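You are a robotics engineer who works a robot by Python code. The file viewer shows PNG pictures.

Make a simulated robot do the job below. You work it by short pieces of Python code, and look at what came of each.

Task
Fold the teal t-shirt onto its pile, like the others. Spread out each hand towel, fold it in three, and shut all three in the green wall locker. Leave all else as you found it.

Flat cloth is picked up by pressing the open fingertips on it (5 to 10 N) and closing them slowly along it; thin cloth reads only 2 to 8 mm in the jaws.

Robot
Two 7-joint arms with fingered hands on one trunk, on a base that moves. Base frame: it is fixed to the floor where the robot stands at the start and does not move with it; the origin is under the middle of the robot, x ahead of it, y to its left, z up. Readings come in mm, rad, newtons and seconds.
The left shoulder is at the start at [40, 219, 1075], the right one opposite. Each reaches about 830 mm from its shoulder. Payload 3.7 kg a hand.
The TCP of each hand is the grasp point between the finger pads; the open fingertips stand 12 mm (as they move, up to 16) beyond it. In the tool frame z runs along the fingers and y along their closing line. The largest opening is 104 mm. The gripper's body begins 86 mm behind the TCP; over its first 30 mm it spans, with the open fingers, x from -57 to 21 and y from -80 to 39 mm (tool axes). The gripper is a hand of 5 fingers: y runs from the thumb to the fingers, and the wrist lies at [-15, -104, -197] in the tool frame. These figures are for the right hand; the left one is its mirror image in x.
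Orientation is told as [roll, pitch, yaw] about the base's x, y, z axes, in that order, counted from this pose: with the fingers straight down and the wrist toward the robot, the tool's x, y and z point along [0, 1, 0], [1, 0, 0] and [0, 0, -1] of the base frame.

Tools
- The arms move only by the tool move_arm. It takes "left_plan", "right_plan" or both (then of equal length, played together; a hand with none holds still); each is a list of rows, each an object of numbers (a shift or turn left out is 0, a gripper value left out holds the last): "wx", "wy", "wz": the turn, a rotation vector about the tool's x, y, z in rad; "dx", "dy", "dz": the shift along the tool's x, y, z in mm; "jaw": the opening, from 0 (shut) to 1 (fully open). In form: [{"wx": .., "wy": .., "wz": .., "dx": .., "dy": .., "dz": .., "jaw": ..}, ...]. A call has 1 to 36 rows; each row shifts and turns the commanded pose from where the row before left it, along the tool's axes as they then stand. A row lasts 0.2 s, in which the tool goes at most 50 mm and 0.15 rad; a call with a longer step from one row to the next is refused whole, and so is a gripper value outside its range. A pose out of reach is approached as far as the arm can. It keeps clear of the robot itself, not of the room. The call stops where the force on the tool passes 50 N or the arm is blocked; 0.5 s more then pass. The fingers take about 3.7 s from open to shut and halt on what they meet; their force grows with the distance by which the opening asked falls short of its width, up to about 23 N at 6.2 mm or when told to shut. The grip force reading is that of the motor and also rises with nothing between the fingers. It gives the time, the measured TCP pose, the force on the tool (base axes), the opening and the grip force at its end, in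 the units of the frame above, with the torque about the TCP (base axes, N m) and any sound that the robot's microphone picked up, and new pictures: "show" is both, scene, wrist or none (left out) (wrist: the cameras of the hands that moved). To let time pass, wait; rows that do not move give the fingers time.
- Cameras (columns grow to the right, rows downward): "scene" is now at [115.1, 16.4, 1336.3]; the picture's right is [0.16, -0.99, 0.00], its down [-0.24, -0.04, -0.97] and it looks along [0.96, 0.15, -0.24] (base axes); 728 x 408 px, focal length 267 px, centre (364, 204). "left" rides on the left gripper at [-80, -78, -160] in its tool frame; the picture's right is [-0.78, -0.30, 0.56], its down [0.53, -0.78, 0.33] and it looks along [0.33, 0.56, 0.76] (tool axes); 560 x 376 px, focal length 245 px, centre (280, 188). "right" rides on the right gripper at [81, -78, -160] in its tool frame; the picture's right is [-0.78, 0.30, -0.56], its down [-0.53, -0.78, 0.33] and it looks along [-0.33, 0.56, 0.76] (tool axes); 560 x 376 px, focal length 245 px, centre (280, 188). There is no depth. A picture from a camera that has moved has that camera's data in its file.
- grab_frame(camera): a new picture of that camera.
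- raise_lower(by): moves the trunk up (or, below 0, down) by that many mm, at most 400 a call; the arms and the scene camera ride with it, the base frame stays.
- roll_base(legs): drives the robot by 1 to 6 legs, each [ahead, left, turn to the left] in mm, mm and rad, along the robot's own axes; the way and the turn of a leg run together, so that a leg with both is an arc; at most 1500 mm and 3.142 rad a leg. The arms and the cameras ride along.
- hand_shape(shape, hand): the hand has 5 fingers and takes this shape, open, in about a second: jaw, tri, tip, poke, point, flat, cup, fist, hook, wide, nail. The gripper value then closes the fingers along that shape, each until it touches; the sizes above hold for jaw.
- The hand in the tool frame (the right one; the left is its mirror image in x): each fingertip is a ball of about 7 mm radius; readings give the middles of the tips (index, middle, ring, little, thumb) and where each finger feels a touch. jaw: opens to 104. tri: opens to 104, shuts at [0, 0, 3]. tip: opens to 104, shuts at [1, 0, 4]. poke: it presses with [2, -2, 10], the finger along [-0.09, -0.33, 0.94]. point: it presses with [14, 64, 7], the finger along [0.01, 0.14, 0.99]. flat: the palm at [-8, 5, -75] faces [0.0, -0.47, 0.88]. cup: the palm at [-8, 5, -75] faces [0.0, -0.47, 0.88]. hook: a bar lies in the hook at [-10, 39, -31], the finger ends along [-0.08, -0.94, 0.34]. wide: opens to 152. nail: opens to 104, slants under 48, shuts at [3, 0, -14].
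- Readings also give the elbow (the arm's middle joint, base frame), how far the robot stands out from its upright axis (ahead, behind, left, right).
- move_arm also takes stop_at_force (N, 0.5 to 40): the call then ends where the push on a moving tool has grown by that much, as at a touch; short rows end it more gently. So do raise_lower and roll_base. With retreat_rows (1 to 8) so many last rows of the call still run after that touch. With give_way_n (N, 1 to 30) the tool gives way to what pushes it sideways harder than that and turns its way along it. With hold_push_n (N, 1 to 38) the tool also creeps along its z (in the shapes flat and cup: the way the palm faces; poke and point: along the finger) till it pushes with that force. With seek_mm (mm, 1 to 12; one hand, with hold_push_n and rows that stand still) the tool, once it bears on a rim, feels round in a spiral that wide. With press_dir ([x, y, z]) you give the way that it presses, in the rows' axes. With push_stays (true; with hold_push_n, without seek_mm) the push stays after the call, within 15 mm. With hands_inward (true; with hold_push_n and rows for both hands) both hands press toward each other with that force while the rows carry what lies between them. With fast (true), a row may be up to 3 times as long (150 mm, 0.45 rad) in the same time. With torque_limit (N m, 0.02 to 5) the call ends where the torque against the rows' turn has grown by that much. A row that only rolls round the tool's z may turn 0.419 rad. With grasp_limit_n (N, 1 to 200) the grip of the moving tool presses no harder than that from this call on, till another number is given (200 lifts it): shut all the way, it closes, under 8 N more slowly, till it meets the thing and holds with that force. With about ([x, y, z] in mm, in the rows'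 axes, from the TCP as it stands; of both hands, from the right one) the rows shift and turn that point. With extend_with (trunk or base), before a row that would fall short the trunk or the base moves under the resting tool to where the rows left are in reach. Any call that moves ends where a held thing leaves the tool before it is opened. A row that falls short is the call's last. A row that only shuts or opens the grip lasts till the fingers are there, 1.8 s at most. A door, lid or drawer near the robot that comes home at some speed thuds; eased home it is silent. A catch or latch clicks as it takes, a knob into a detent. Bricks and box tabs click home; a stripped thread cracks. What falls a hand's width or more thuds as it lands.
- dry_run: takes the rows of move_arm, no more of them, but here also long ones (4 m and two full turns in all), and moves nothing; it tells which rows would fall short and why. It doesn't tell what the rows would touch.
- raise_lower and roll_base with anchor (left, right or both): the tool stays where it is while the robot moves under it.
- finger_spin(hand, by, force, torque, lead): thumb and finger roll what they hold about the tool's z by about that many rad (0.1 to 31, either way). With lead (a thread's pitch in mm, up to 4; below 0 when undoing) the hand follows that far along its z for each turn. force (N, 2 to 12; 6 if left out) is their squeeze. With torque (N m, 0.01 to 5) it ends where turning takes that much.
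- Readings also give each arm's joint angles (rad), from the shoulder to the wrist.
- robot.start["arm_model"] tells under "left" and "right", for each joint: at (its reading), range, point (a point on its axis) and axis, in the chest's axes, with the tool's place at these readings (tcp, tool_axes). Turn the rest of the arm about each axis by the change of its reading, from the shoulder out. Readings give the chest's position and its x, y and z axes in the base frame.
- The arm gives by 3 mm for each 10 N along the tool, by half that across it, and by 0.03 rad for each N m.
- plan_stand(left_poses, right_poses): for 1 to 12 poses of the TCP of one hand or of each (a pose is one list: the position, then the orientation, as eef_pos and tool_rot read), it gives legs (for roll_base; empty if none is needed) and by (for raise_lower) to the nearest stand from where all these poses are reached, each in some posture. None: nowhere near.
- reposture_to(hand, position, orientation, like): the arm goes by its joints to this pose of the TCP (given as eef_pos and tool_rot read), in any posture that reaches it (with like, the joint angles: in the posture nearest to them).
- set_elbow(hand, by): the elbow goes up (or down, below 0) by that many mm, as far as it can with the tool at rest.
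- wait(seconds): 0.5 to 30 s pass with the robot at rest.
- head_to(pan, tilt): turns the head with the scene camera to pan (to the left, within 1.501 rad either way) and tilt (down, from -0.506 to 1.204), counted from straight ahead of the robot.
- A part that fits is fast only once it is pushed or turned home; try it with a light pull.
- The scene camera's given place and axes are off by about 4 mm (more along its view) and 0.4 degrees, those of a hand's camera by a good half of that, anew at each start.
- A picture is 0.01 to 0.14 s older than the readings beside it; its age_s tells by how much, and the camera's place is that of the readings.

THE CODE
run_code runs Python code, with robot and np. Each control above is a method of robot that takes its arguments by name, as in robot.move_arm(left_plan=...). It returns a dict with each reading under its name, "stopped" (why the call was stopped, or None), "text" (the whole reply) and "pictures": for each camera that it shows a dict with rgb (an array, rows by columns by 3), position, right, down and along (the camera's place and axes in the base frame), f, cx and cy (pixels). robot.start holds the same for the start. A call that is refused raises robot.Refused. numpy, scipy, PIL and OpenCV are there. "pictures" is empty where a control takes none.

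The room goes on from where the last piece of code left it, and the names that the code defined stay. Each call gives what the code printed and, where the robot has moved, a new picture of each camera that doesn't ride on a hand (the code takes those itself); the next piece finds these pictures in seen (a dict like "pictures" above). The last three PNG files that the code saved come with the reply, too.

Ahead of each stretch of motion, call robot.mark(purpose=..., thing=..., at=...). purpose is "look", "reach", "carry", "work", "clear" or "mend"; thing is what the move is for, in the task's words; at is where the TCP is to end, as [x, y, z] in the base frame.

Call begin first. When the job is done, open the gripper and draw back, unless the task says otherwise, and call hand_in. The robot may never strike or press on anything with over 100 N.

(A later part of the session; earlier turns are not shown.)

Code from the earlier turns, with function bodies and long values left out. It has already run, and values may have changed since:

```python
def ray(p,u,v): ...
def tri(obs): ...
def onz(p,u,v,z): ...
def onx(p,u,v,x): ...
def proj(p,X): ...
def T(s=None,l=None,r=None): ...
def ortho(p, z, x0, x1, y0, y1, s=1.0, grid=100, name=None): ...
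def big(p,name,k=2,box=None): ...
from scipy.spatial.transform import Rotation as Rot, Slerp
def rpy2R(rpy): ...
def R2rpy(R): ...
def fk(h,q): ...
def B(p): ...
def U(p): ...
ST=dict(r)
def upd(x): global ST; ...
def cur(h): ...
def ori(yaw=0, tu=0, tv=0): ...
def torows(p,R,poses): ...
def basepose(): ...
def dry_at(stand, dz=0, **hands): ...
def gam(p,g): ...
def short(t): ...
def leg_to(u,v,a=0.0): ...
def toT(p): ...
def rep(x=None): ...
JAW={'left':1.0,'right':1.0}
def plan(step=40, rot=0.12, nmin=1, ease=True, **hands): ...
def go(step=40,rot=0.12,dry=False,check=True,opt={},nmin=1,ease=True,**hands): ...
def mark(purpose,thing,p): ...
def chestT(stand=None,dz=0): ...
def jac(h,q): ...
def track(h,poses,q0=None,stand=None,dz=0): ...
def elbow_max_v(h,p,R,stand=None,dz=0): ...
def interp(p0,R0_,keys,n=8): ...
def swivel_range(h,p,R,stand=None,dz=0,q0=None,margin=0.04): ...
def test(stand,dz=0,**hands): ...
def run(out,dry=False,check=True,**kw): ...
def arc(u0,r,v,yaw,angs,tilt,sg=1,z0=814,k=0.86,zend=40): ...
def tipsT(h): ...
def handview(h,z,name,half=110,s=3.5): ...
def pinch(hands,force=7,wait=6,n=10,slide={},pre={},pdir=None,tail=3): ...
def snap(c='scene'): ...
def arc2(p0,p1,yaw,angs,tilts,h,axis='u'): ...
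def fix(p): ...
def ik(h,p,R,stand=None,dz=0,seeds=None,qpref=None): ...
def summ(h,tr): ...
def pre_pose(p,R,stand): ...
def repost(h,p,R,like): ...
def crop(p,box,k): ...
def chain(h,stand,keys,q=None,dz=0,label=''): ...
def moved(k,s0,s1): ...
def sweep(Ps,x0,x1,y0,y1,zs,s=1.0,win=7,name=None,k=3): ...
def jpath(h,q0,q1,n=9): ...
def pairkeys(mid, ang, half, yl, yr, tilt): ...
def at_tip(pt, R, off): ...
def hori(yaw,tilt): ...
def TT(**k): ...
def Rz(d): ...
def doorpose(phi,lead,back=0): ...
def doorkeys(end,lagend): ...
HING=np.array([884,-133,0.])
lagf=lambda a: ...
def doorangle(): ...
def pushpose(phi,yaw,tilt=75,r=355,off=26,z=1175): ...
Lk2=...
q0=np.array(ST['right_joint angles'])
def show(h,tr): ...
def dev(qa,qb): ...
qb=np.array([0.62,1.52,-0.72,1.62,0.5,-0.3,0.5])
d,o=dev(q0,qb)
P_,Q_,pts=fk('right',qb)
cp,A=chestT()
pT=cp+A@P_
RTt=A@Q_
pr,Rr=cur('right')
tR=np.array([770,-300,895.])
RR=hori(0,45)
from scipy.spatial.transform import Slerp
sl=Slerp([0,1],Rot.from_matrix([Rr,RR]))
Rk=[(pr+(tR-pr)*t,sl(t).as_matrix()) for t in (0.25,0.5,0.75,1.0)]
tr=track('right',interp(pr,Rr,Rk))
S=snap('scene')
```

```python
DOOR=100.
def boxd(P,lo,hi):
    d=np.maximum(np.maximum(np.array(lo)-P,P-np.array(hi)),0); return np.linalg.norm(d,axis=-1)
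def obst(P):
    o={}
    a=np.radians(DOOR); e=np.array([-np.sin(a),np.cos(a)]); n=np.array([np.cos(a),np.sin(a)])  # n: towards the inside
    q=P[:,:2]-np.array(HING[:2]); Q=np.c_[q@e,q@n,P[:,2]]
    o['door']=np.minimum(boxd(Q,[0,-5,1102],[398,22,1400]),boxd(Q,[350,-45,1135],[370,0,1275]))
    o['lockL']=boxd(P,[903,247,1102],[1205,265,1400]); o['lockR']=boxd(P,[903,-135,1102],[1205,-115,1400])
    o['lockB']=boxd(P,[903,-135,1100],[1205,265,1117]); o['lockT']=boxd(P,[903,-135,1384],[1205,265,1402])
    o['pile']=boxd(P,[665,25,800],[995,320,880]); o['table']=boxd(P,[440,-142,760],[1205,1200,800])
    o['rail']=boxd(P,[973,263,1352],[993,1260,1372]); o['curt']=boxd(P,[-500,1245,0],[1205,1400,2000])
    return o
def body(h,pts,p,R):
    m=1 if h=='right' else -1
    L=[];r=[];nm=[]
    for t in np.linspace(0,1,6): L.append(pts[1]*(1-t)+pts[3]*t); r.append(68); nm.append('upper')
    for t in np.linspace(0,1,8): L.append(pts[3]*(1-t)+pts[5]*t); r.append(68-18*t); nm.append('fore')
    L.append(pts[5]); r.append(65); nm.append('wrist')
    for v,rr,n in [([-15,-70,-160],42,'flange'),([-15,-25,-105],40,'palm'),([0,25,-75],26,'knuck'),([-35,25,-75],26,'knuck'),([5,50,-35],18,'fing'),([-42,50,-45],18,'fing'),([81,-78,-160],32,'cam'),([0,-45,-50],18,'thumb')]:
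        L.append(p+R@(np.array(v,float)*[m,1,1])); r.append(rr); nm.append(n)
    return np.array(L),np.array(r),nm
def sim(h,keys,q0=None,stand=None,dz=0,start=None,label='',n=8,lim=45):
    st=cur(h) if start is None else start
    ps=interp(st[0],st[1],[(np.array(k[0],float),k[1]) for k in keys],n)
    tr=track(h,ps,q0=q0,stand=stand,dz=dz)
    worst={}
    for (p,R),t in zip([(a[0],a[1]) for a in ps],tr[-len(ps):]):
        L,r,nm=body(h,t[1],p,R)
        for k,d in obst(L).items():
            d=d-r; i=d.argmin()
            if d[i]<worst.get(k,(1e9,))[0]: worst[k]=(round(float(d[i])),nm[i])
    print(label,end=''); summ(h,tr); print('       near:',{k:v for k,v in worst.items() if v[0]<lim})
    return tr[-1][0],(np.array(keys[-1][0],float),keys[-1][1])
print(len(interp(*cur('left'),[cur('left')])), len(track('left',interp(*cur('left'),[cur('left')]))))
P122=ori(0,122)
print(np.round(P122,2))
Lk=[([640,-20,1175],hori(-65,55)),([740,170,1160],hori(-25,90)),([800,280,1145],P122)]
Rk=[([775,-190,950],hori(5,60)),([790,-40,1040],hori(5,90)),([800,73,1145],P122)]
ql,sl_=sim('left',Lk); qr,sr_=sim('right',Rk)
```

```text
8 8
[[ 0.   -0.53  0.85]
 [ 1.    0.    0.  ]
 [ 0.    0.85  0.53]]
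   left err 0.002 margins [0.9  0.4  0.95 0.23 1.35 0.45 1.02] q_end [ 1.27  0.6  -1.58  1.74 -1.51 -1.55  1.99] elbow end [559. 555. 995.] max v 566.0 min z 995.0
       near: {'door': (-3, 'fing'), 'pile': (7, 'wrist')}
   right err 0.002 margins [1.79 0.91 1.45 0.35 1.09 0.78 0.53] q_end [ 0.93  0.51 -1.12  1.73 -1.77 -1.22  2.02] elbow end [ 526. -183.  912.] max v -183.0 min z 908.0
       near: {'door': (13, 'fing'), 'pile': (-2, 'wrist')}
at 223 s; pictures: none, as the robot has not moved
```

```python
def shift(k,d): return (np.array(k[0],float)+d,k[1])
for DZ in (0,90,150):
    print('=== dz',DZ)
    Lk=[([640,-20,1175],hori(-65,55)),([740,170,1140],hori(-25,85)),([780,280,1150-DZ],ori(0,110))]
    Rk=[([775,-190,950],hori(5,60)),([780,-40,1020],hori(5,85)),([780,73,1150-DZ],ori(0,110))]
    ql,sl_=sim('left',Lk); qr,sr_=sim('right',Rk)
    st=(285,468,0.0); d=np.array([31,292,DZ])
    ql,sl_=sim('left',[([900,574,1145],P122),([975,574,1150],P122),([975,574,1170],P122)],q0=ql,stand=st,dz=DZ,start=shift(sl_,d),label='grasp')
    qr,sr_=sim('right',[([900,363,1145],P122),([975,363,1150],P122),([975,363,1170],P122)],q0=qr,stand=st,dz=DZ,start=shift(sr_,d),label='grasp')
    ql,sl_=sim('left',[([790,590,1280],ori(0,90))],q0=ql,stand=st,dz=DZ,start=sl_,label='pull')
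    qr,sr_=sim('right',[([790,345,1280],ori(0,90))],q0=qr,stand=st,dz=DZ,start=sr_,label='pull')
    st=(90,490,0.0); d=np.array([-195,22,0])
    ql,sl_=sim('left',[([900,625,1260],ori(0,80)),([700,625,1040],ori(0,55)),([500,625,830],ori(0,35))],q0=ql,stand=st,dz=DZ,start=shift(sl_,d),label='lay')
    qr,sr_=sim('right',[([900,355,1260],ori(0,80)),([700,355,1040],ori(0,55)),([500,355,830],ori(0,35))],q0=qr,stand=st,dz=DZ,start=shift(sr_,d),label='lay')
```

```text
=== dz 0
   left err 0.002 margins [0.9  0.4  0.95 0.22 1.61 0.48 1.21] q_end [ 1.33  0.67 -1.61  2.01 -1.25 -1.53  1.8 ] elbow end [ 550.  576. 1015.] max v 576.0 min z 1015.0
       near: {'door': (-3, 'fing')}
   right err 0.002 margins [1.79 0.93 1.47 0.32 1.41 0.86 0.53] q_end [ 0.91  0.58 -1.1   2.   -1.45 -1.15  1.72] elbow end [ 514. -202.  914.] max v -202.0 min z 913.0
       near: {'door': (25, 'fing'), 'pile': (38, 'wrist')}
grasp   left err 0.002 margins [1.56 0.68 0.94 0.57 1.41 0.47 0.54] q_end [ 1.4   0.29 -1.6   0.99 -1.42 -1.44  2.44] elbow end [ 630.  761. 1024.] max v 863.0 min z 1009.0
       near: {}
grasp   right err 0.002 margins [1.76 0.65 1.38 0.57 1.05 0.74 0.53] q_end [ 1.21  0.26 -1.17  0.99 -1.8  -1.24  2.45] elbow end [619. 186. 972.] max v 189.0 min z 916.0
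       near: {'lockL': (37, 'knuck'), 'lockB': (39, 'knuck'), 'pile': (1, 'fore')}
pull   left err 0.0 margins [1.29 0.81 0.99 0.25 1.51 0.58 0.73] q_end [ 1.68  0.75 -1.29  2.26 -0.34 -1.43  1.41] elbow end [ 568.  890. 1107.] max v 890.0 min z 1031.0
       near: {}
pull   right err 0.001 margins [1.71 0.76 1.45 0.25 1.17 0.74 0.74] q_end [ 1.26  0.56 -0.81  2.26 -0.41 -1.27  1.02] elbow end [ 592.   93. 1003.] max v 155.0 min z 951.0
       near: {'lockL': (38, 'fing'), 'pile': (27, 'fore')}
lay   left err 0.002 margins [1.29 0.67 0.84 0.02 2.3  0.33 1.18] q_end [ 1.02  0.84 -1.73  2.49 -0.35 -1.68  1.64] elbow end [322. 932. 955.] max v 933.0 min z 955.0
       near: {'table': (27, 'thumb')}
lay   right err 0.001 margins [1.47 0.57 1.42 0.02 2.15 0.49 1.56] q_end [ 0.47  0.79 -1.15  2.49 -0.45 -1.51  1.27] elbow end [244.  59. 869.] max v 232.0 min z 869.0
       near: {'lockL': (44, 'fing'), 'table': (27, 'thumb')}
=== dz 90
   left err 0.002 margins [0.9  0.4  0.87 0.22 1.43 0.37 1.1 ] q_end [ 1.17  0.63 -1.69  1.88 -1.44 -1.64  1.9 ] elbow end [543. 565. 970.] max v 572.0 min z 970.0
       near: {'door': (-3, 'fing'), 'pile': (-28, 'wrist'), 'table': (29, 'wrist')}
   right err 0.002 margins [1.79 0.93 1.39 0.32 1.18 0.75 0.53] q_end [ 0.77  0.57 -1.18  1.86 -1.69 -1.25  1.91] elbow end [ 489. -199.  881.] max v -199.0 min z 881.0
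       near: {'door': (25, 'fing'), 'pile': (-27, 'wrist'), 'table': (20, 'fore')}
grasp   left err 0.002 margins [1.71 0.57 0.87 0.68 1.32 0.33 0.4 ] q_end [ 1.26  0.2  -1.64  0.79 -1.49 -1.57  2.56] elbow end [ 624.  733. 1068.] max v 851.0 min z 1055.0
       near: {}
grasp   right err 0.002 margins [1.87 0.55 1.35 0.68 0.96 0.56 0.38] q_end [ 1.1   0.18 -1.2   0.79 -1.89 -1.4   2.58] elbow end [ 609.  210. 1028.] max v 220.0 min z 973.0
       near: {'lockL': (37, 'knuck'), 'lockB': (39, 'knuck'), 'pile': (12, 'wrist')}
pull   left err 0.001 margins [1.52 0.76 0.94 0.19 1.42 0.49 0.63] q_end [ 1.45  0.77 -1.4   2.32 -0.64 -1.48  1.49] elbow end [ 564.  895. 1141.] max v 895.0 min z 1077.0
       near: {}
pull   right err 0.001 margins [1.92 0.72 1.4  0.19 1.04 0.74 0.61] q_end [ 0.97  0.6  -0.87  2.32 -0.71 -1.19  1.14] elbow end [ 555.   82. 1023.] max v 168.0 min z 1001.0
       near: {'lockL': (38, 'fing')}
lay   left err 0.001 margins [1.42 0.72 0.79 0.26 2.12 0.47 0.99] q_end [ 0.82  0.8  -1.78  2.26 -0.58 -1.54  1.76] elbow end [ 298.  925. 1003.] max v 926.0 min z 1003.0
       near: {'table': (27, 'thumb')}
lay   right err 0.001 margins [1.4  0.62 1.43 0.25 1.89 0.73 1.3 ] q_end [ 0.24  0.76 -1.13  2.26 -0.69 -1.28  1.41] elbow end [197.  66. 933.] max v 218.0 min z 933.0
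       near: {'lockL': (44, 'fing'), 'table': (27, 'thumb')}
=== dz 150
   left err 0.002 margins [0.9  0.4  0.83 0.22 1.34 0.3  1.01] q_end [ 1.07  0.58 -1.74  1.74 -1.52 -1.71  1.99] elbow end [538. 552. 941.] max v 570.0 min z 941.0
       near: {'door': (-3, 'fing'), 'pile': (-31, 'flange'), 'table': (-31, 'wrist')}
   right err 0.002 margins [1.79 0.93 1.34 0.32 1.06 0.66 0.53] q_end [ 0.69  0.54 -1.22  1.73 -1.81 -1.34  2.03] elbow end [ 476. -190.  862.] max v -190.0 min z 862.0
       near: {'door': (25, 'fing'), 'pile': (-31, 'flange'), 'table': (-31, 'wrist')}
grasp   left err 0.002 margins [1.81 0.38 0.83 0.26 1.28 0.25 0.18] q_end [ 1.16  0.07 -1.65  0.5  -1.52 -1.65  2.72] elbow end [ 615.  691. 1097.] max v 838.0 min z 1084.0
       near: {}
grasp   right err 0.002 margins [1.86 0.38 1.33 0.27 0.9  0.4  0.17] q_end [ 1.05  0.06 -1.22  0.5  -1.94 -1.54  2.73] elbow end [ 605.  249. 1075.] max v 276.0 min z 1014.0
       near: {'lockL': (37, 'knuck'), 'lockB': (39, 'knuck'), 'pile': (12, 'wrist')}
pull   left err 0.0 margins [1.66 0.69 0.92 0.21 1.37 0.41 0.53] q_end [ 1.31  0.78 -1.48  2.31 -0.85 -1.5   1.56] elbow end [ 557.  896. 1165.] max v 896.0 min z 1107.0
       near: {}
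pull   right err 0.0 margins [1.93 0.66 1.37 0.2  0.97 0.62 0.51] q_end [ 0.79  0.63 -0.92  2.31 -0.93 -1.14  1.28] elbow end [ 523.   75. 1048.] max v 186.0 min z 1040.0
       near: {'lockL': (38, 'fing')}
lay   left err 0.001 margins [1.51 0.72 0.77 0.33 2.   0.54 0.85] q_end [ 0.72  0.75 -1.8   2.07 -0.69 -1.46  1.87] elbow end [ 287.  913. 1039.] max v 916.0 min z 1039.0
       near: {'table': (27, 'thumb')}
lay   right err 0.001 margins [1.31 0.63 1.44 0.33 1.7  0.86 1.08] q_end [ 0.16  0.71 -1.13  2.07 -0.83 -1.15  1.54] elbow end [178.  78. 978.] max v 214.0 min z 978.0
       near: {'lockL': (44, 'fing'), 'table': (27, 'thumb')}
at 223 s; pictures: none, as the robot has not moved
```

```python
Lk=[([632,-40,1172],hori(-68,53),0.2),([720,160,1130],hori(-25,80),0.5),([770,280,1075],ori(0,95),0.68)]
Rk=[([775,-200,940],hori(5,58),0.65),([775,-60,1010],hori(5,80),0.66),([770,73,1075],ori(0,95),0.68)]
sim('left',Lk); sim('right',Rk)
Lk=[(np.array(a,float),b,c) for a,b,c in Lk]; Rk=[(np.array(a,float),b,c) for a,b,c in Rk]
mark('reach','pink hand towel',Rk[-1][0])
go(step=40,left=Lk,right=Rk)
```

```text
left err 0.001 margins [0.89 0.39 0.8  0.16 1.79 0.36 1.25] q_end [ 1.34  0.69 -1.77  2.14 -1.07 -1.65  1.75] elbow end [ 547.  580. 1014.] max v 580.0 min z 1014.0
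       near: {'door': (-6, 'fing')}
   right err 0.002 margins [1.79 0.93 1.42 0.29 1.6  0.8  0.53] q_end [ 0.8   0.62 -1.15  2.13 -1.26 -1.21  1.57] elbow end [ 489. -214.  894.] max v -214.0 min z 894.0
       near: {'door': (26, 'fing'), 'table': (43, 'fore')}
    left joints allow a turn about the tool's z of: [4.189, -2.618] / right joints allow a turn about the tool's z of: [1.92, -4.363] / stops so far: 1
L [ 772.3  279.1 1073.8] rpy [-176.  -85.  176.] gap 68.2 grip 0.0 F [-0.1, 0.5, -0.3] elbow [ 548.  579. 1017.]
R [ 770.9   72.6 1074.9] rpy [ 179.  -85. -179.] gap 67.6 grip 0.1 F [-0.1, 0.4, -0.5] elbow [ 488. -213.  892.]
base [ 2.54089e+02  1.76121e+02 -9.00000e-03] chest z 1074.5 t 227.3
at 227 s; pictures: scene
```

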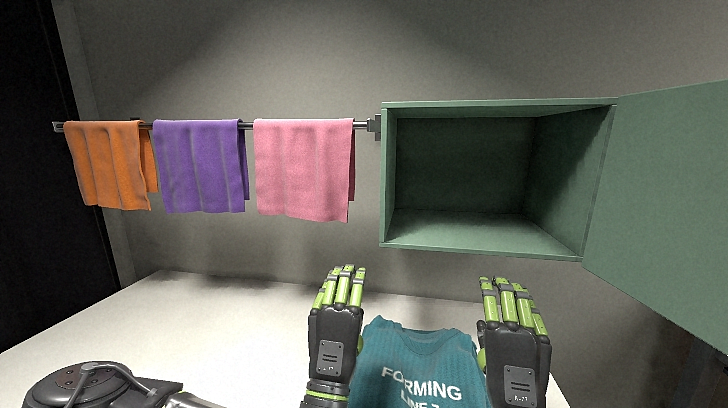

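```python
K0=snap('scene'); KL=snap('left'); KR=snap('right')
big(K0,'k0.png',4,(360,80,640,280)); big(KL,'kl.png',2); big(KR,'kr.png',2)
mark('reach','pink hand towel',[801,365,1160])
rep(robot.raise_lower(by=88))
K1=snap('scene')
rep(robot.roll_base(legs=[leg_to(290,468,0.0)]))
K2=snap('scene')
```

```text
stops so far: 1
L [ 772.3  278.8 1161.3] rpy [-176.  -85.  176.] gap 68.4 grip 0.0 F [-0.1, 0.4, -0.5] elbow [ 548.  579. 1105.]
R [ 771.3   73.1 1162.2] rpy [ 179.  -85. -179.] gap 67.6 grip 0.1 F [-0.2, -0.1, -0.1] elbow [ 489. -213.  981.]
base [ 2.54089e+02  1.76121e+02 -9.00000e-03] chest z 1163.1 t 228.9
    stops so far: 1
L [ 811.1  573.6 1162.2] rpy [-176.  -85.  176.] gap 68.4 grip 0.1 F [-0.1, 0.4, -0.4] elbow [ 586.  872. 1105.]
R [ 811.1  367.8 1162.7] rpy [ 180.  -85. -179.] gap 67.6 grip 0.0 F [-0.2, 0.4, -0.3] elbow [529.  80. 981.]
base [ 2.90950e+02  4.66356e+02 -6.00000e-03] chest z 1162.9 t 231.5
at 231 s; pictures: scene, k0.png, kl.png, kr.png
```

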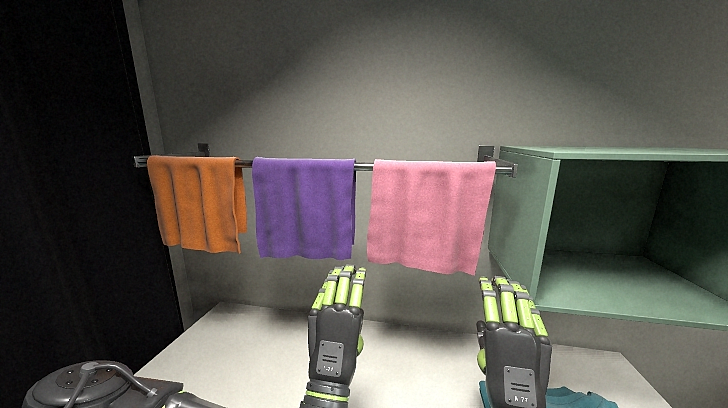

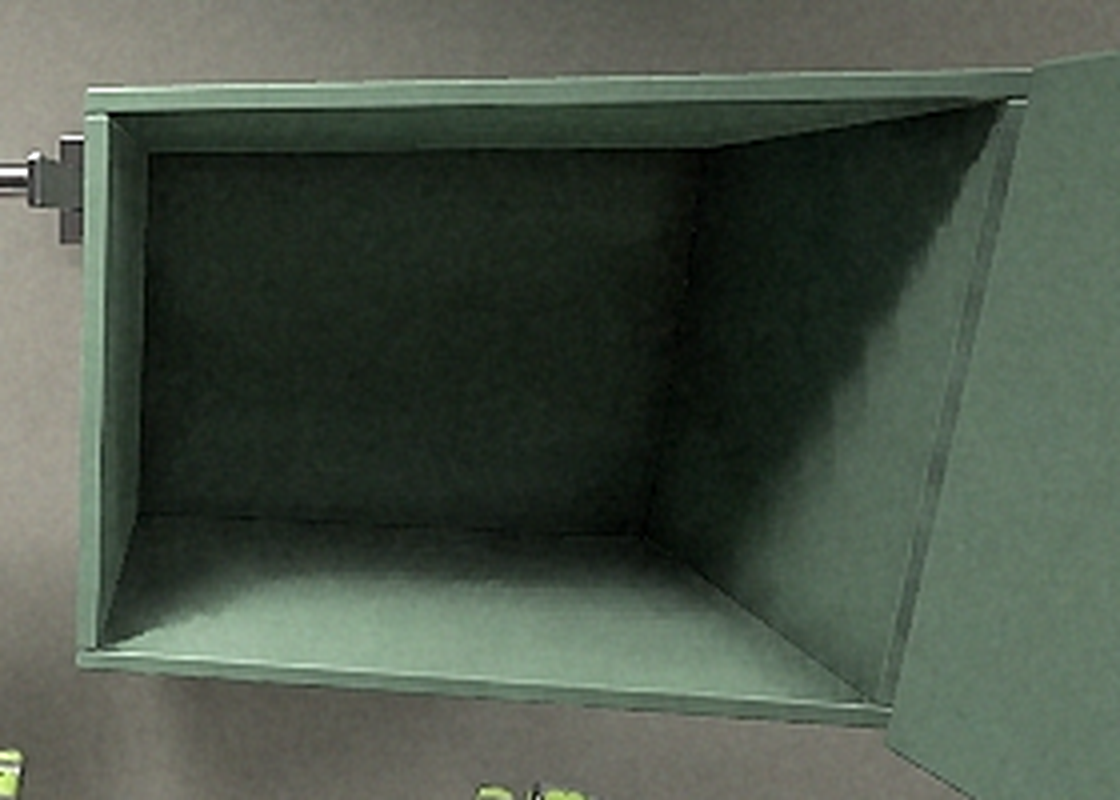

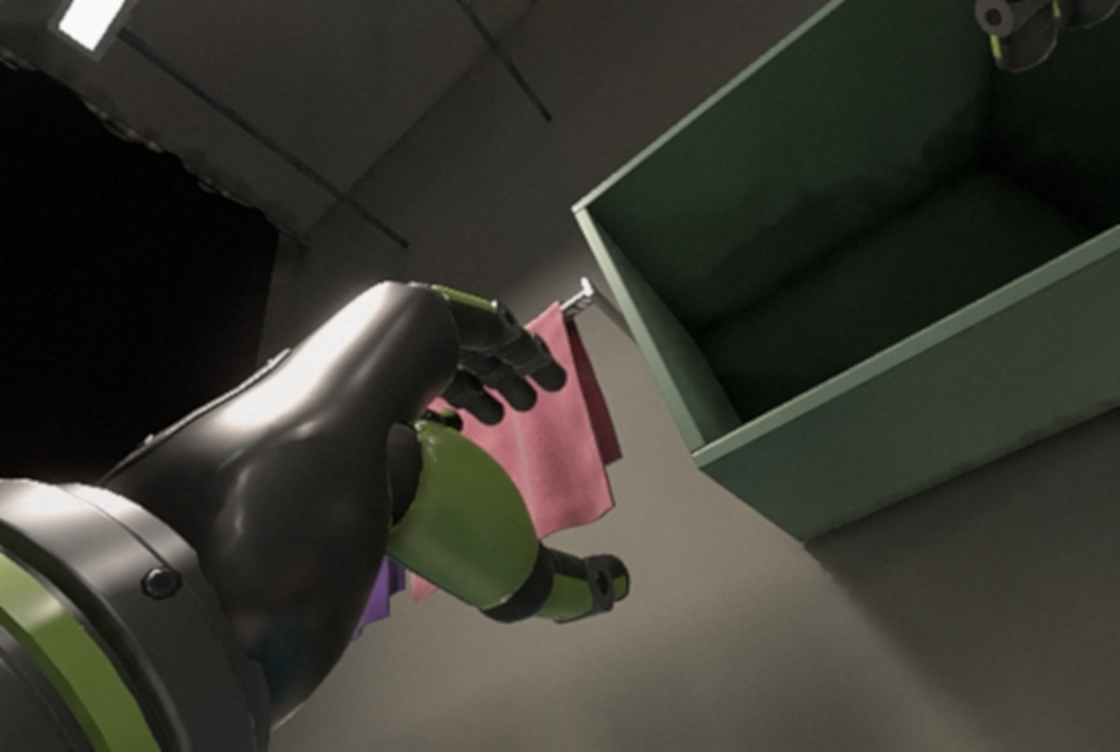

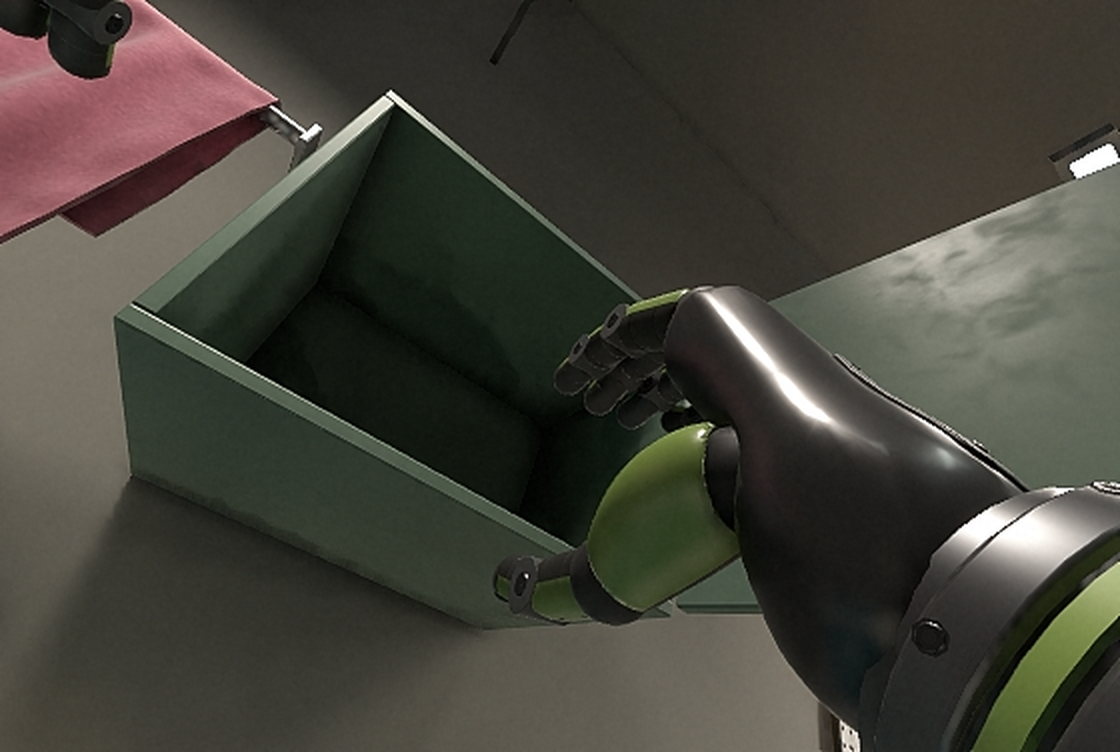

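```python
def k0(x,y): return (K0,360+x/4-0.5+0.125,80+y/4-0.5+0.125)
def h2(p,x,y): return (p,x/2-0.25,y/2-0.25)
print('top-left outer',tri([k0(88,88),h2(KL,572,208),h2(KR,390,90)]))
print('bottom-left outer',tri([k0(77,667),h2(KL,699,468),h2(KR,114,317)]))
print('floor left inner',tri([k0(99,648),h2(KL,708,445),h2(KR,158,311)]))
print('bottom right',tri([k0(888,728),h2(KR,668,616)]))
for n,(x,y) in dict(fl=(99,648),fr=(875,705),tl=(108,114),tr=(1008,100)).items(): print(n,onx(*k0(x,y),905))
for n,(x,y) in dict(bl=(137,513),br=(645,537),tl=(148,153),tr=(703,148)).items(): print(n,onx(*k0(x,y),1190), onz(*k0(x,y),1117))
L2=snap('left');R2=snap('right')
big(K2,'k2.png',5,(340,140,540,300)); big(L2,'kl.png',2); big(R2,'kr.png',2)
```

```text
top-left outer (array([ 907.8,  261.7, 1401.4]), [0.5, 3.9, 3.5])
bottom-left outer (array([ 909. ,  262.3, 1104.1]), [0.5, 2.3, 2.4])
floor left inner (array([ 908.6,  250.8, 1116.2]), [0.3, 1.7, 1.6])
bottom right (array([ 912.4, -135. , 1100.7]), [1.6, 1.6])
fl [ 905.          250.35302545 1117.36163384]
fr [ 905.         -121.28341436 1116.1399602 ]
tl [ 905.          251.05539296 1389.07068461]
tr [ 905.         -121.96418496 1387.62186883]
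bl [1190.          252.78718491 1118.05773782] [1193.99169051  253.07854622 1117.        ]
br [1190.         -117.74918467 1118.07508968] [1194.05749629 -119.28266752 1117.        ]
tl [1190.          252.16069445 1389.94604403] [-2952.20539736   -47.02889979  1117.        ]
tr [1190.         -117.08251613 1388.52848583] [-3041.47379533  1478.72003204  1117.        ]
at 231 s; pictures: k2.png, kl.png, kr.png
```

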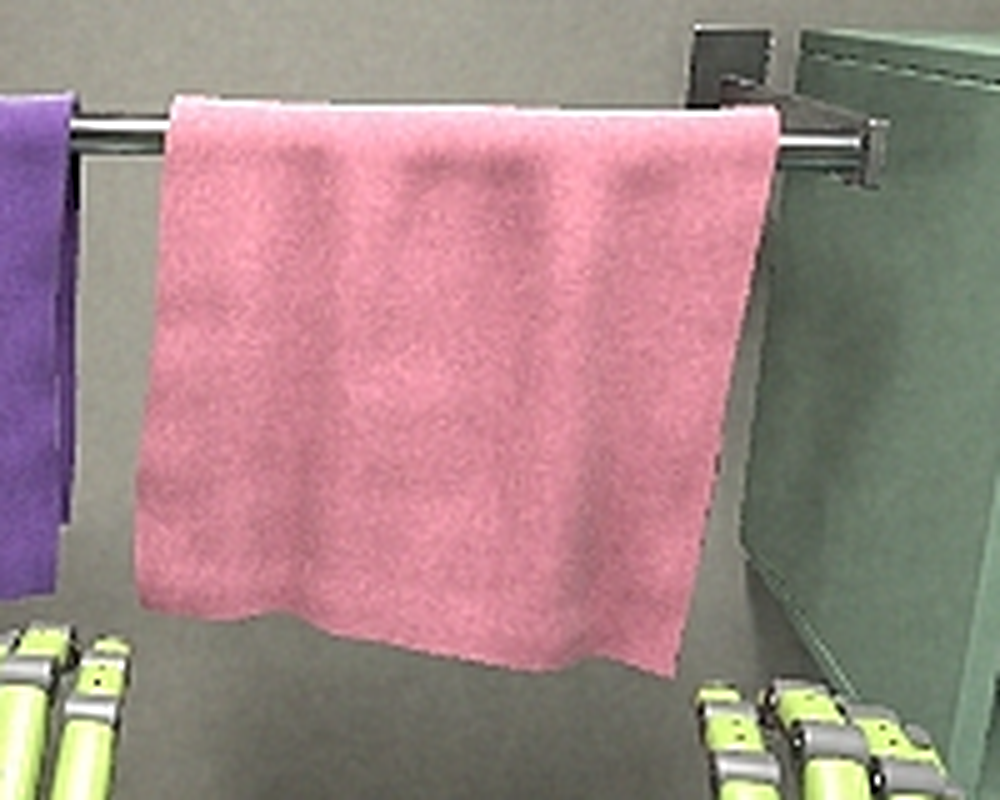

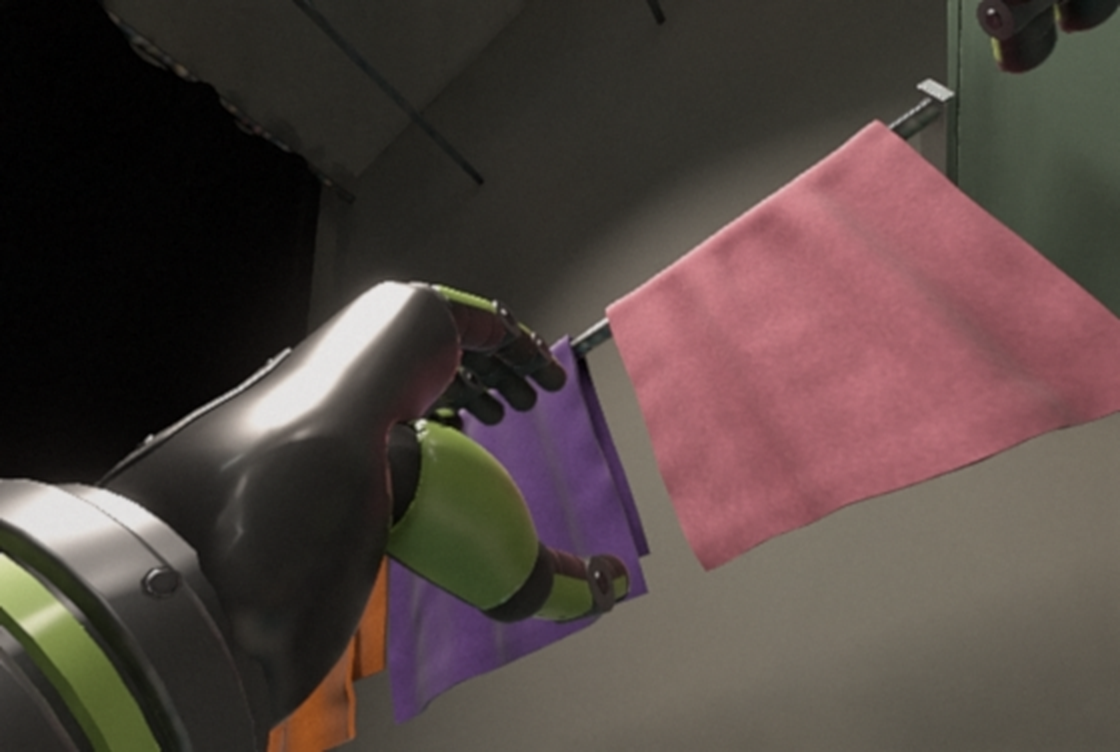

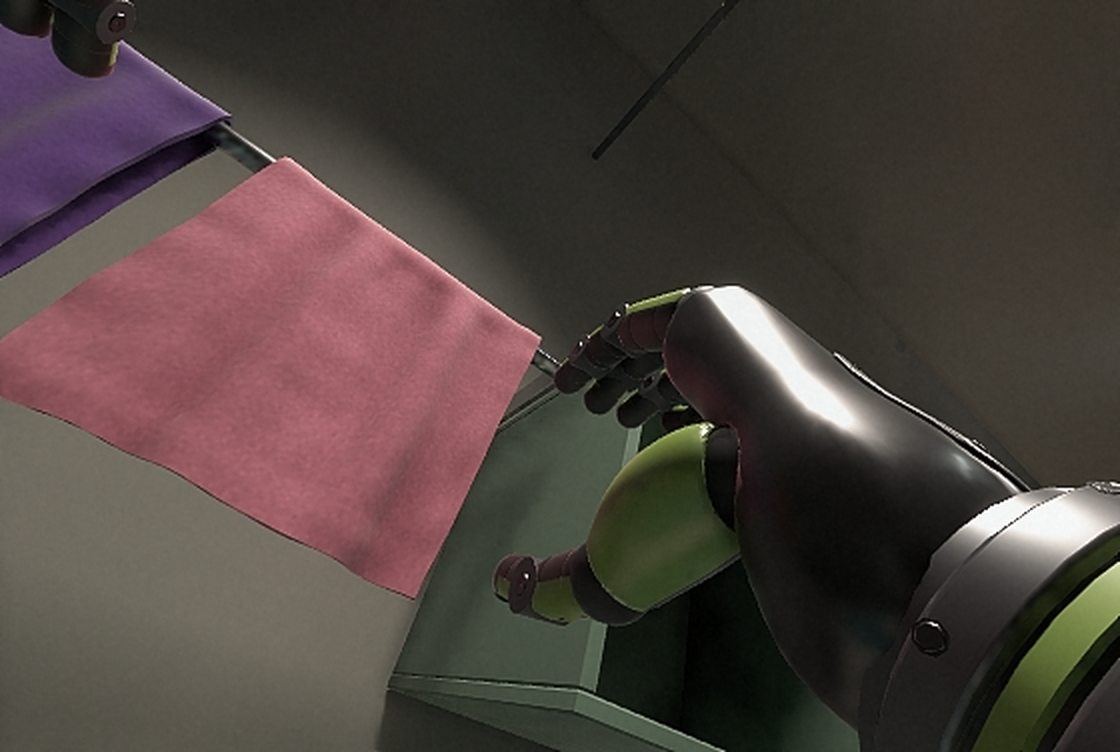

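```python
def kk(p,box,k,x,y): return (p,box[0]+(x+0.5)/k-0.5,box[1]+(y+0.5)/k-0.5)
b=(340,140)
print('pink L',tri([kk(K2,b,5,142,606),h2(L2,707,571)]))
print('pink R',tri([kk(K2,b,5,676,679),h2(R2,416,599)]))
print('top L',tri([kk(K2,b,5,174,97),h2(L2,609,307),h2(R2,285,157)]))
print('top R',tri([kk(K2,b,5,778,112),h2(L2,878,120),h2(R2,540,338)]))
print('purple R',tri([kk(K2,b,5,54,594),h2(L2,647,592)]), 'back',tri([kk(K2,b,5,70,523),h2(L2,650,554)]))
print('locker corner',tri([(K2,530,302),h2(R2,577,712)]))
```

```text
pink L (array([ 971.3,  586.8, 1143.8]), [0.8, 0.8])
pink R (array([ 969. ,  348.4, 1132.3]), [1.0, 1.0])
top L (array([ 977.4,  575.6, 1378.4]), [1.5, 2.4, 3.0])
top R (array([ 977.8,  332.4, 1376.5]), [1.3, 1.8, 2.2])
purple R (array([ 969.9,  628.6, 1146.7]), [0.7, 0.7]) back (array([ 991.5,  626. , 1173.9]), [1.0, 1.0])
locker corner (array([ 928.6,  248.2, 1104.8]), [2.4, 2.4])
at 231 s; pictures: none, as the robot has not moved
```

```python
def railkeys(c,side):
    c=np.array(c,float); v=c[1]-side*18
    return [(np.array([c[0]-75,v,c[2]+10]),ori(0,117),0.68),(np.array([c[0]-12,v,c[2]+10]),P122,0.68),(np.array([c[0]+4,v,c[2]+25]),P122,0.66)]
Lk=railkeys([971,587,1144],1); Rk=railkeys([969,348,1132],-1)
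sim('left',Lk); sim('right',Rk)
mark('reach','pink hand towel',Rk[-1][0])
go(step=25,left=Lk,right=Rk)
L3=snap('left');R3=snap('right'); big(L3,'kl.png',2); big(R3,'kr.png',2)
```

```text
left err 0.002 margins [1.62 0.63 0.76 0.46 1.47 0.31 0.47] q_end [ 1.31  0.23 -1.77  0.85 -1.37 -1.63  2.53] elbow end [ 634.  736. 1080.] max v 867.0 min z 1073.0
       near: {}
   right err 0.002 margins [1.88 0.58 1.32 0.47 0.99 0.56 0.44] q_end [ 1.09  0.18 -1.24  0.8  -1.87 -1.43  2.56] elbow end [ 612.  208. 1023.] max v 208.0 min z 981.0
       near: {'lockL': (40, 'knuck'), 'lockB': (43, 'knuck'), 'pile': (11, 'wrist')}
    left joints allow a turn about the tool's z of: [5.585, -0.698] / right joints allow a turn about the tool's z of: [0.698, -1.571] / stops so far: 1
L [ 975.6  568.2 1169. ] rpy [-180.  -58.  180.] gap 67.1 grip 0.1 F [-0.1, 0.5, -0.7] elbow [ 635.  743. 1078.]
R [ 973.3  365.  1157. ] rpy [ 180.  -58. -180.] gap 66.3 grip 0.1 F [-0.3, 0.2, -0.5] elbow [ 611.  201. 1020.]
base [ 2.90950e+02  4.66356e+02 -6.00000e-03] chest z 1162.7 t 233.4
at 233 s; pictures: scene, kl.png, kr.png
```

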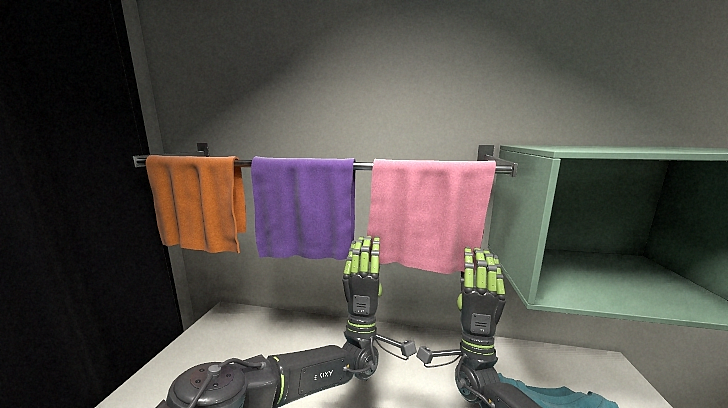

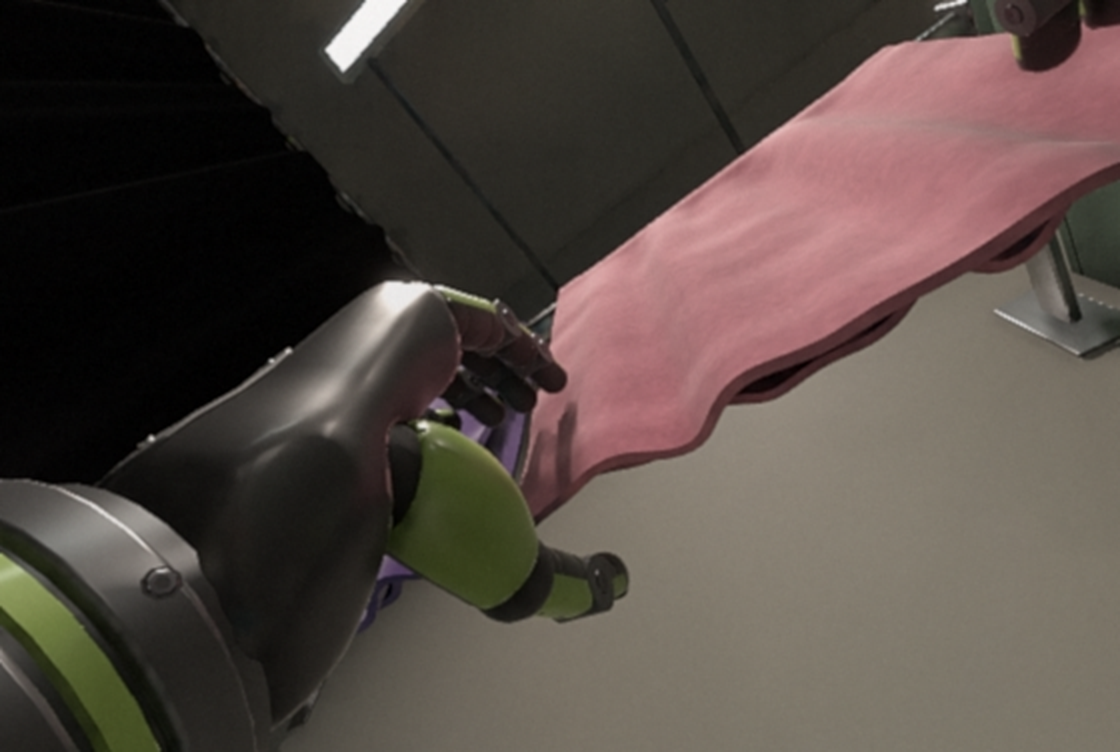

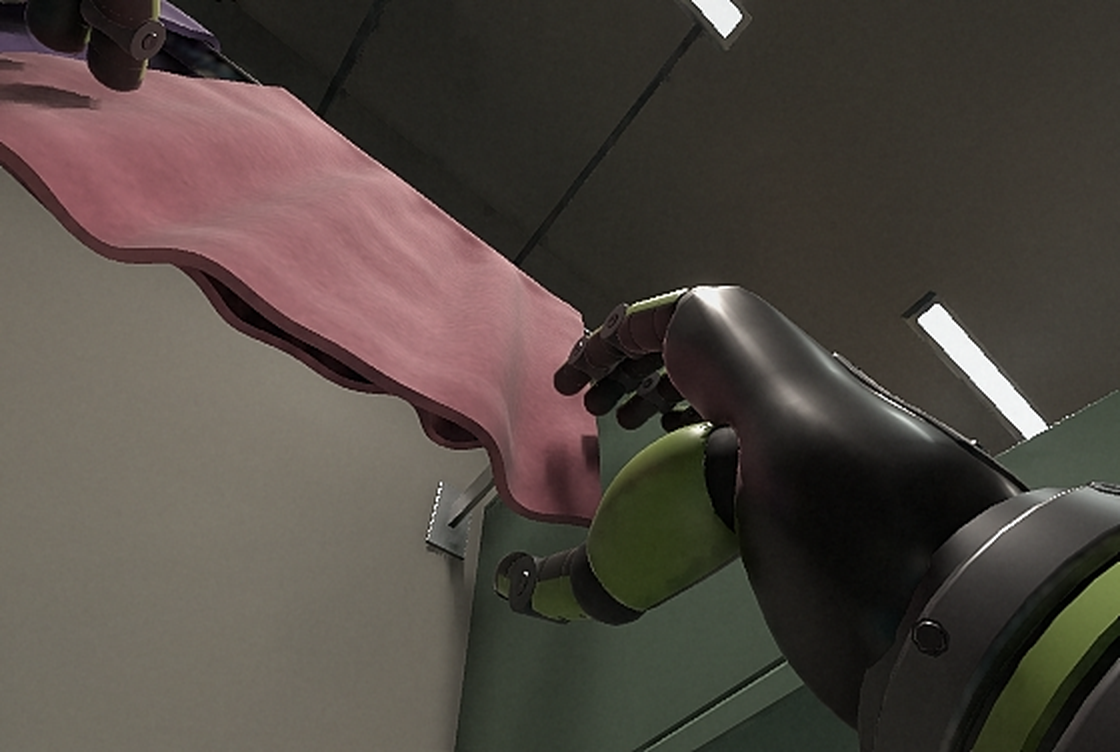

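```python
for x,y in [(590,524),(550,520),(520,512),(500,490),(492,455),(470,425),(430,403),(380,385)]: print('R hem',np.round(onz(*h2(R3,x,y),1133)))
for x,y in [(538,520),(570,495),(595,473),(640,463),(690,450),(720,410)]: print('L hem',np.round(onz(*h2(L3,x,y),1144)))
print(np.round(tipsT('left'))); print(np.round(tipsT('right')))
for h,p in (('left',L3),('right',R3)):
    print(h,[np.round(np.array(proj(p,t))*2) for t in tipsT(h)], np.round(np.array(proj(p,cur(h)[0]))*2))
```

```text
R hem [ 970.  352. 1133.]
R hem [ 977.  364. 1133.]
R hem [ 980.  375. 1133.]
R hem [ 976.  386. 1133.]
R hem [ 965.  397. 1133.]
R hem [ 960.  409. 1133.]
R hem [ 960.  423. 1133.]
R hem [ 964.  438. 1133.]
L hem [ 973.  580. 1144.]
L hem [ 971.  564. 1144.]
L hem [ 968.  551. 1144.]
L hem [ 973.  537. 1144.]
L hem [ 979.  521. 1144.]
L hem [ 971.  506. 1144.]
[[ 957.  563. 1206.]
 [ 957.  580. 1206.]
 [ 953.  595. 1204.]
 [ 943.  612. 1198.]
 [1001.  568. 1134.]]
[[ 955.  371. 1194.]
 [ 955.  354. 1195.]
 [ 951.  337. 1193.]
 [ 939.  321. 1187.]
 [ 998.  365. 1123.]]
left [array([556., 377.]), array([527., 395.]), array([495., 410.]), array([452., 421.]), array([613., 573.])] [570. 463.]
right [array([565., 382.]), array([594., 400.]), array([626., 416.]), array([673., 422.]), array([511., 578.])] [552. 468.]
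at 233 s; pictures: none, as the robot has not moved
```

```python
def clampj(shifts,n=11,tail=3):
    rows={}
    for h,s in shifts.items():
        p,R=cur(h); d=R.T@np.array(s,float)/2; j0=JAW[h]
        rows[h+'_plan']=[dict(jaw=float(j0*(1-(i+1)/n)),**(dict(dx=float(d[0]),dy=float(d[1]),dz=float(d[2])) if i<2 else {})) for i in range(n)]+[dict(jaw=0.0)]*tail
        JAW[h]=0.0
    return rep(robot.move_arm(**rows))
mark('reach','pink hand towel',cur('right')[0]+[3,0,4])
clampj({'left':[0,0,3],'right':[3,0,4]},n=11,tail=2)
L3=snap('left');R3=snap('right'); big(L3,'kl.png',2); big(R3,'kr.png',2)
```

```text
left_mean force: [-0.17, 0.53, -0.5] / right_mean force: [-0.4, 0.37, -0.22] / left joints allow a turn about the tool's z of: [5.585, -0.698] / right joints allow a turn about the tool's z of: [0.698, -1.571] / stops so far: 1
L [ 975.   567.3 1171.7] rpy [-180.  -58.  180.] gap 6.3 grip 22.5 F [-0.2, 0.5, -0.4] elbow [ 635.  744. 1079.]
R [ 975.8  365.2 1161.5] rpy [ 180.  -58. -180.] gap 6.8 grip 23.2 F [0.0, 0.3, -0.4] elbow [ 612.  203. 1022.]
base [ 2.91050e+02  4.66353e+02 -6.00000e-03] chest z 1162.7 t 239.3
at 239 s; pictures: scene, kl.png, kr.png
```

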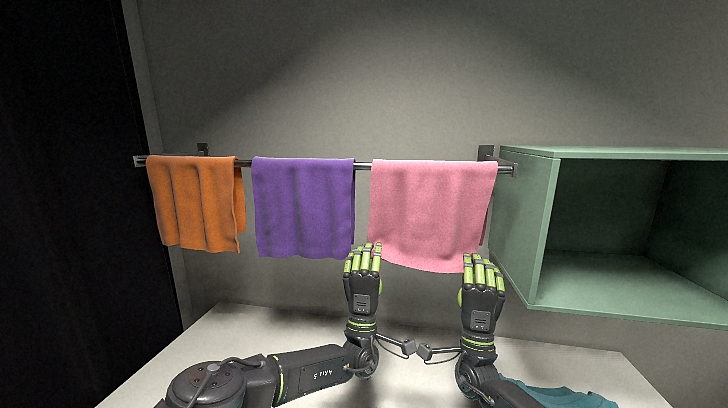

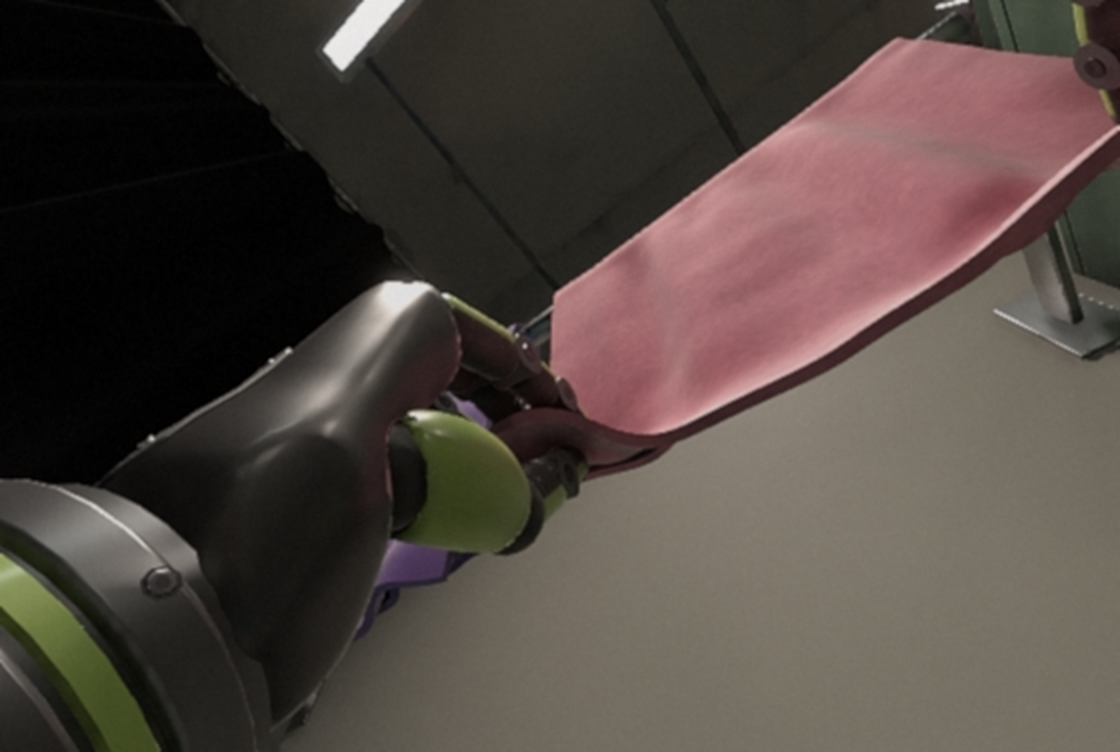

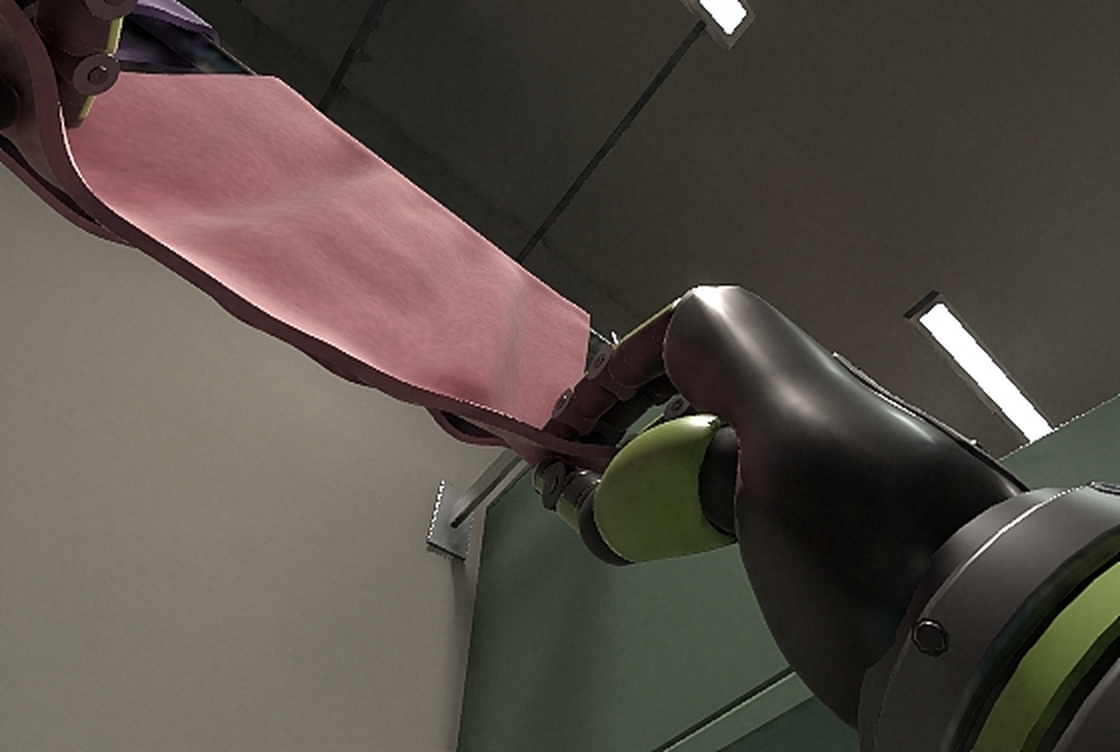

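```python
Lk=[(np.array([900,572,1200.]),ori(0,112),0),(np.array([805,576,1280.]),ori(0,92),0)]
Rk=[(np.array([900,361,1196.]),ori(0,112),0),(np.array([805,359,1280.]),ori(0,92),0)]
sim('left',Lk); sim('right',Rk)
mark('carry','pink hand towel',[610,380,1280])
go(step=22,left=Lk,right=Rk)
A1=snap('scene')
rep(robot.roll_base(legs=[leg_to(95,490,0.0)]))
A2=snap('scene'); big(A1,'a1.png',1)
```

```text
left err 0.002 margins [1.41 0.69 0.83 0.25 1.47 0.4  0.55] q_end [ 1.56  0.74 -1.54  2.27 -0.67 -1.53  1.57] elbow end [ 582.  883. 1162.] max v 883.0 min z 1082.0
       near: {}
   right err 0.0 margins [1.9  0.63 1.35 0.26 1.   0.63 0.51] q_end [ 1.01  0.56 -0.93  2.26 -0.78 -1.19  1.19] elbow end [ 570.   92. 1025.] max v 191.0 min z 1000.0
       near: {'lockL': (39, 'fing'), 'pile': (35, 'wrist')}
    left joints allow a turn about the tool's z of: [2.094, -2.094] / right joints allow a turn about the tool's z of: [1.745, -5.585] / stops so far: 1
L [ 804.7  575.4 1280.1] rpy [ 177.  -88. -177.] gap 4.9 grip 22.5 F [-0.1, -0.8, -0.5] elbow [ 583.  883. 1170.]
R [ 804.2  360.  1279.9] rpy [-178.  -88.  178.] gap 6.8 grip 22.8 F [0.1, 1.6, -0.5] elbow [ 572.   88. 1032.]
base [ 2.91050e+02  4.66353e+02 -6.00000e-03] chest z 1163.6 t 242.0
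    stops so far: 1
L [ 604.8  604.4 1280.2] rpy [ 178.  -88. -177.] gap 4.9 grip 23.1 F [0.3, -1.1, -0.7] elbow [ 381.  910. 1170.]
R [ 606.2  388.7 1279.9] rpy [-178.  -88.  179.] gap 6.7 grip 22.9 F [0.1, 2.3, -1.0] elbow [ 377.  115. 1032.]
base [9.30860e+01 4.92594e+02 4.00000e-03] chest z 1163.6 t 244.4
at 245 s; pictures: scene, a1.png
```

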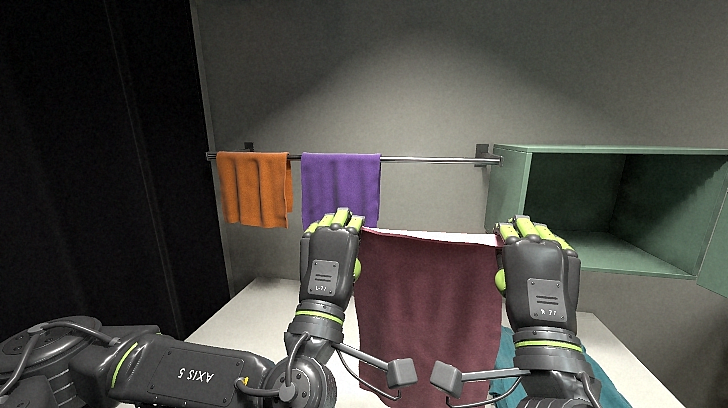

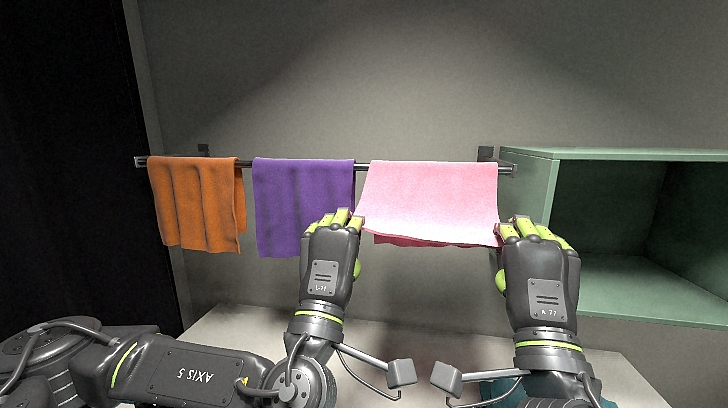

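```python
rep(robot.head_to(pan=0.0,tilt=0.62))
A3=snap('scene'); big(A3,'a1.png',2)
L3=snap('left');R3=snap('right'); big(L3,'kl.png',2); big(R3,'kr.png',2)
```

```text
stops so far: 1
L [ 605.4  604.1 1279.8] rpy [ 177.  -88. -177.] gap 4.9 grip 22.9 F [0.0, -0.7, -0.6] elbow [ 381.  910. 1170.]
R [ 606.6  388.7 1279.8] rpy [-178.  -88.  179.] gap 6.7 grip 23.1 F [-0.3, 1.8, -0.4] elbow [ 377.  115. 1032.]
base [9.3185e+01 4.9259e+02 4.0000e-03] chest z 1163.7 t 249.1
at 250 s; pictures: scene, a1.png, kl.png, kr.png
```

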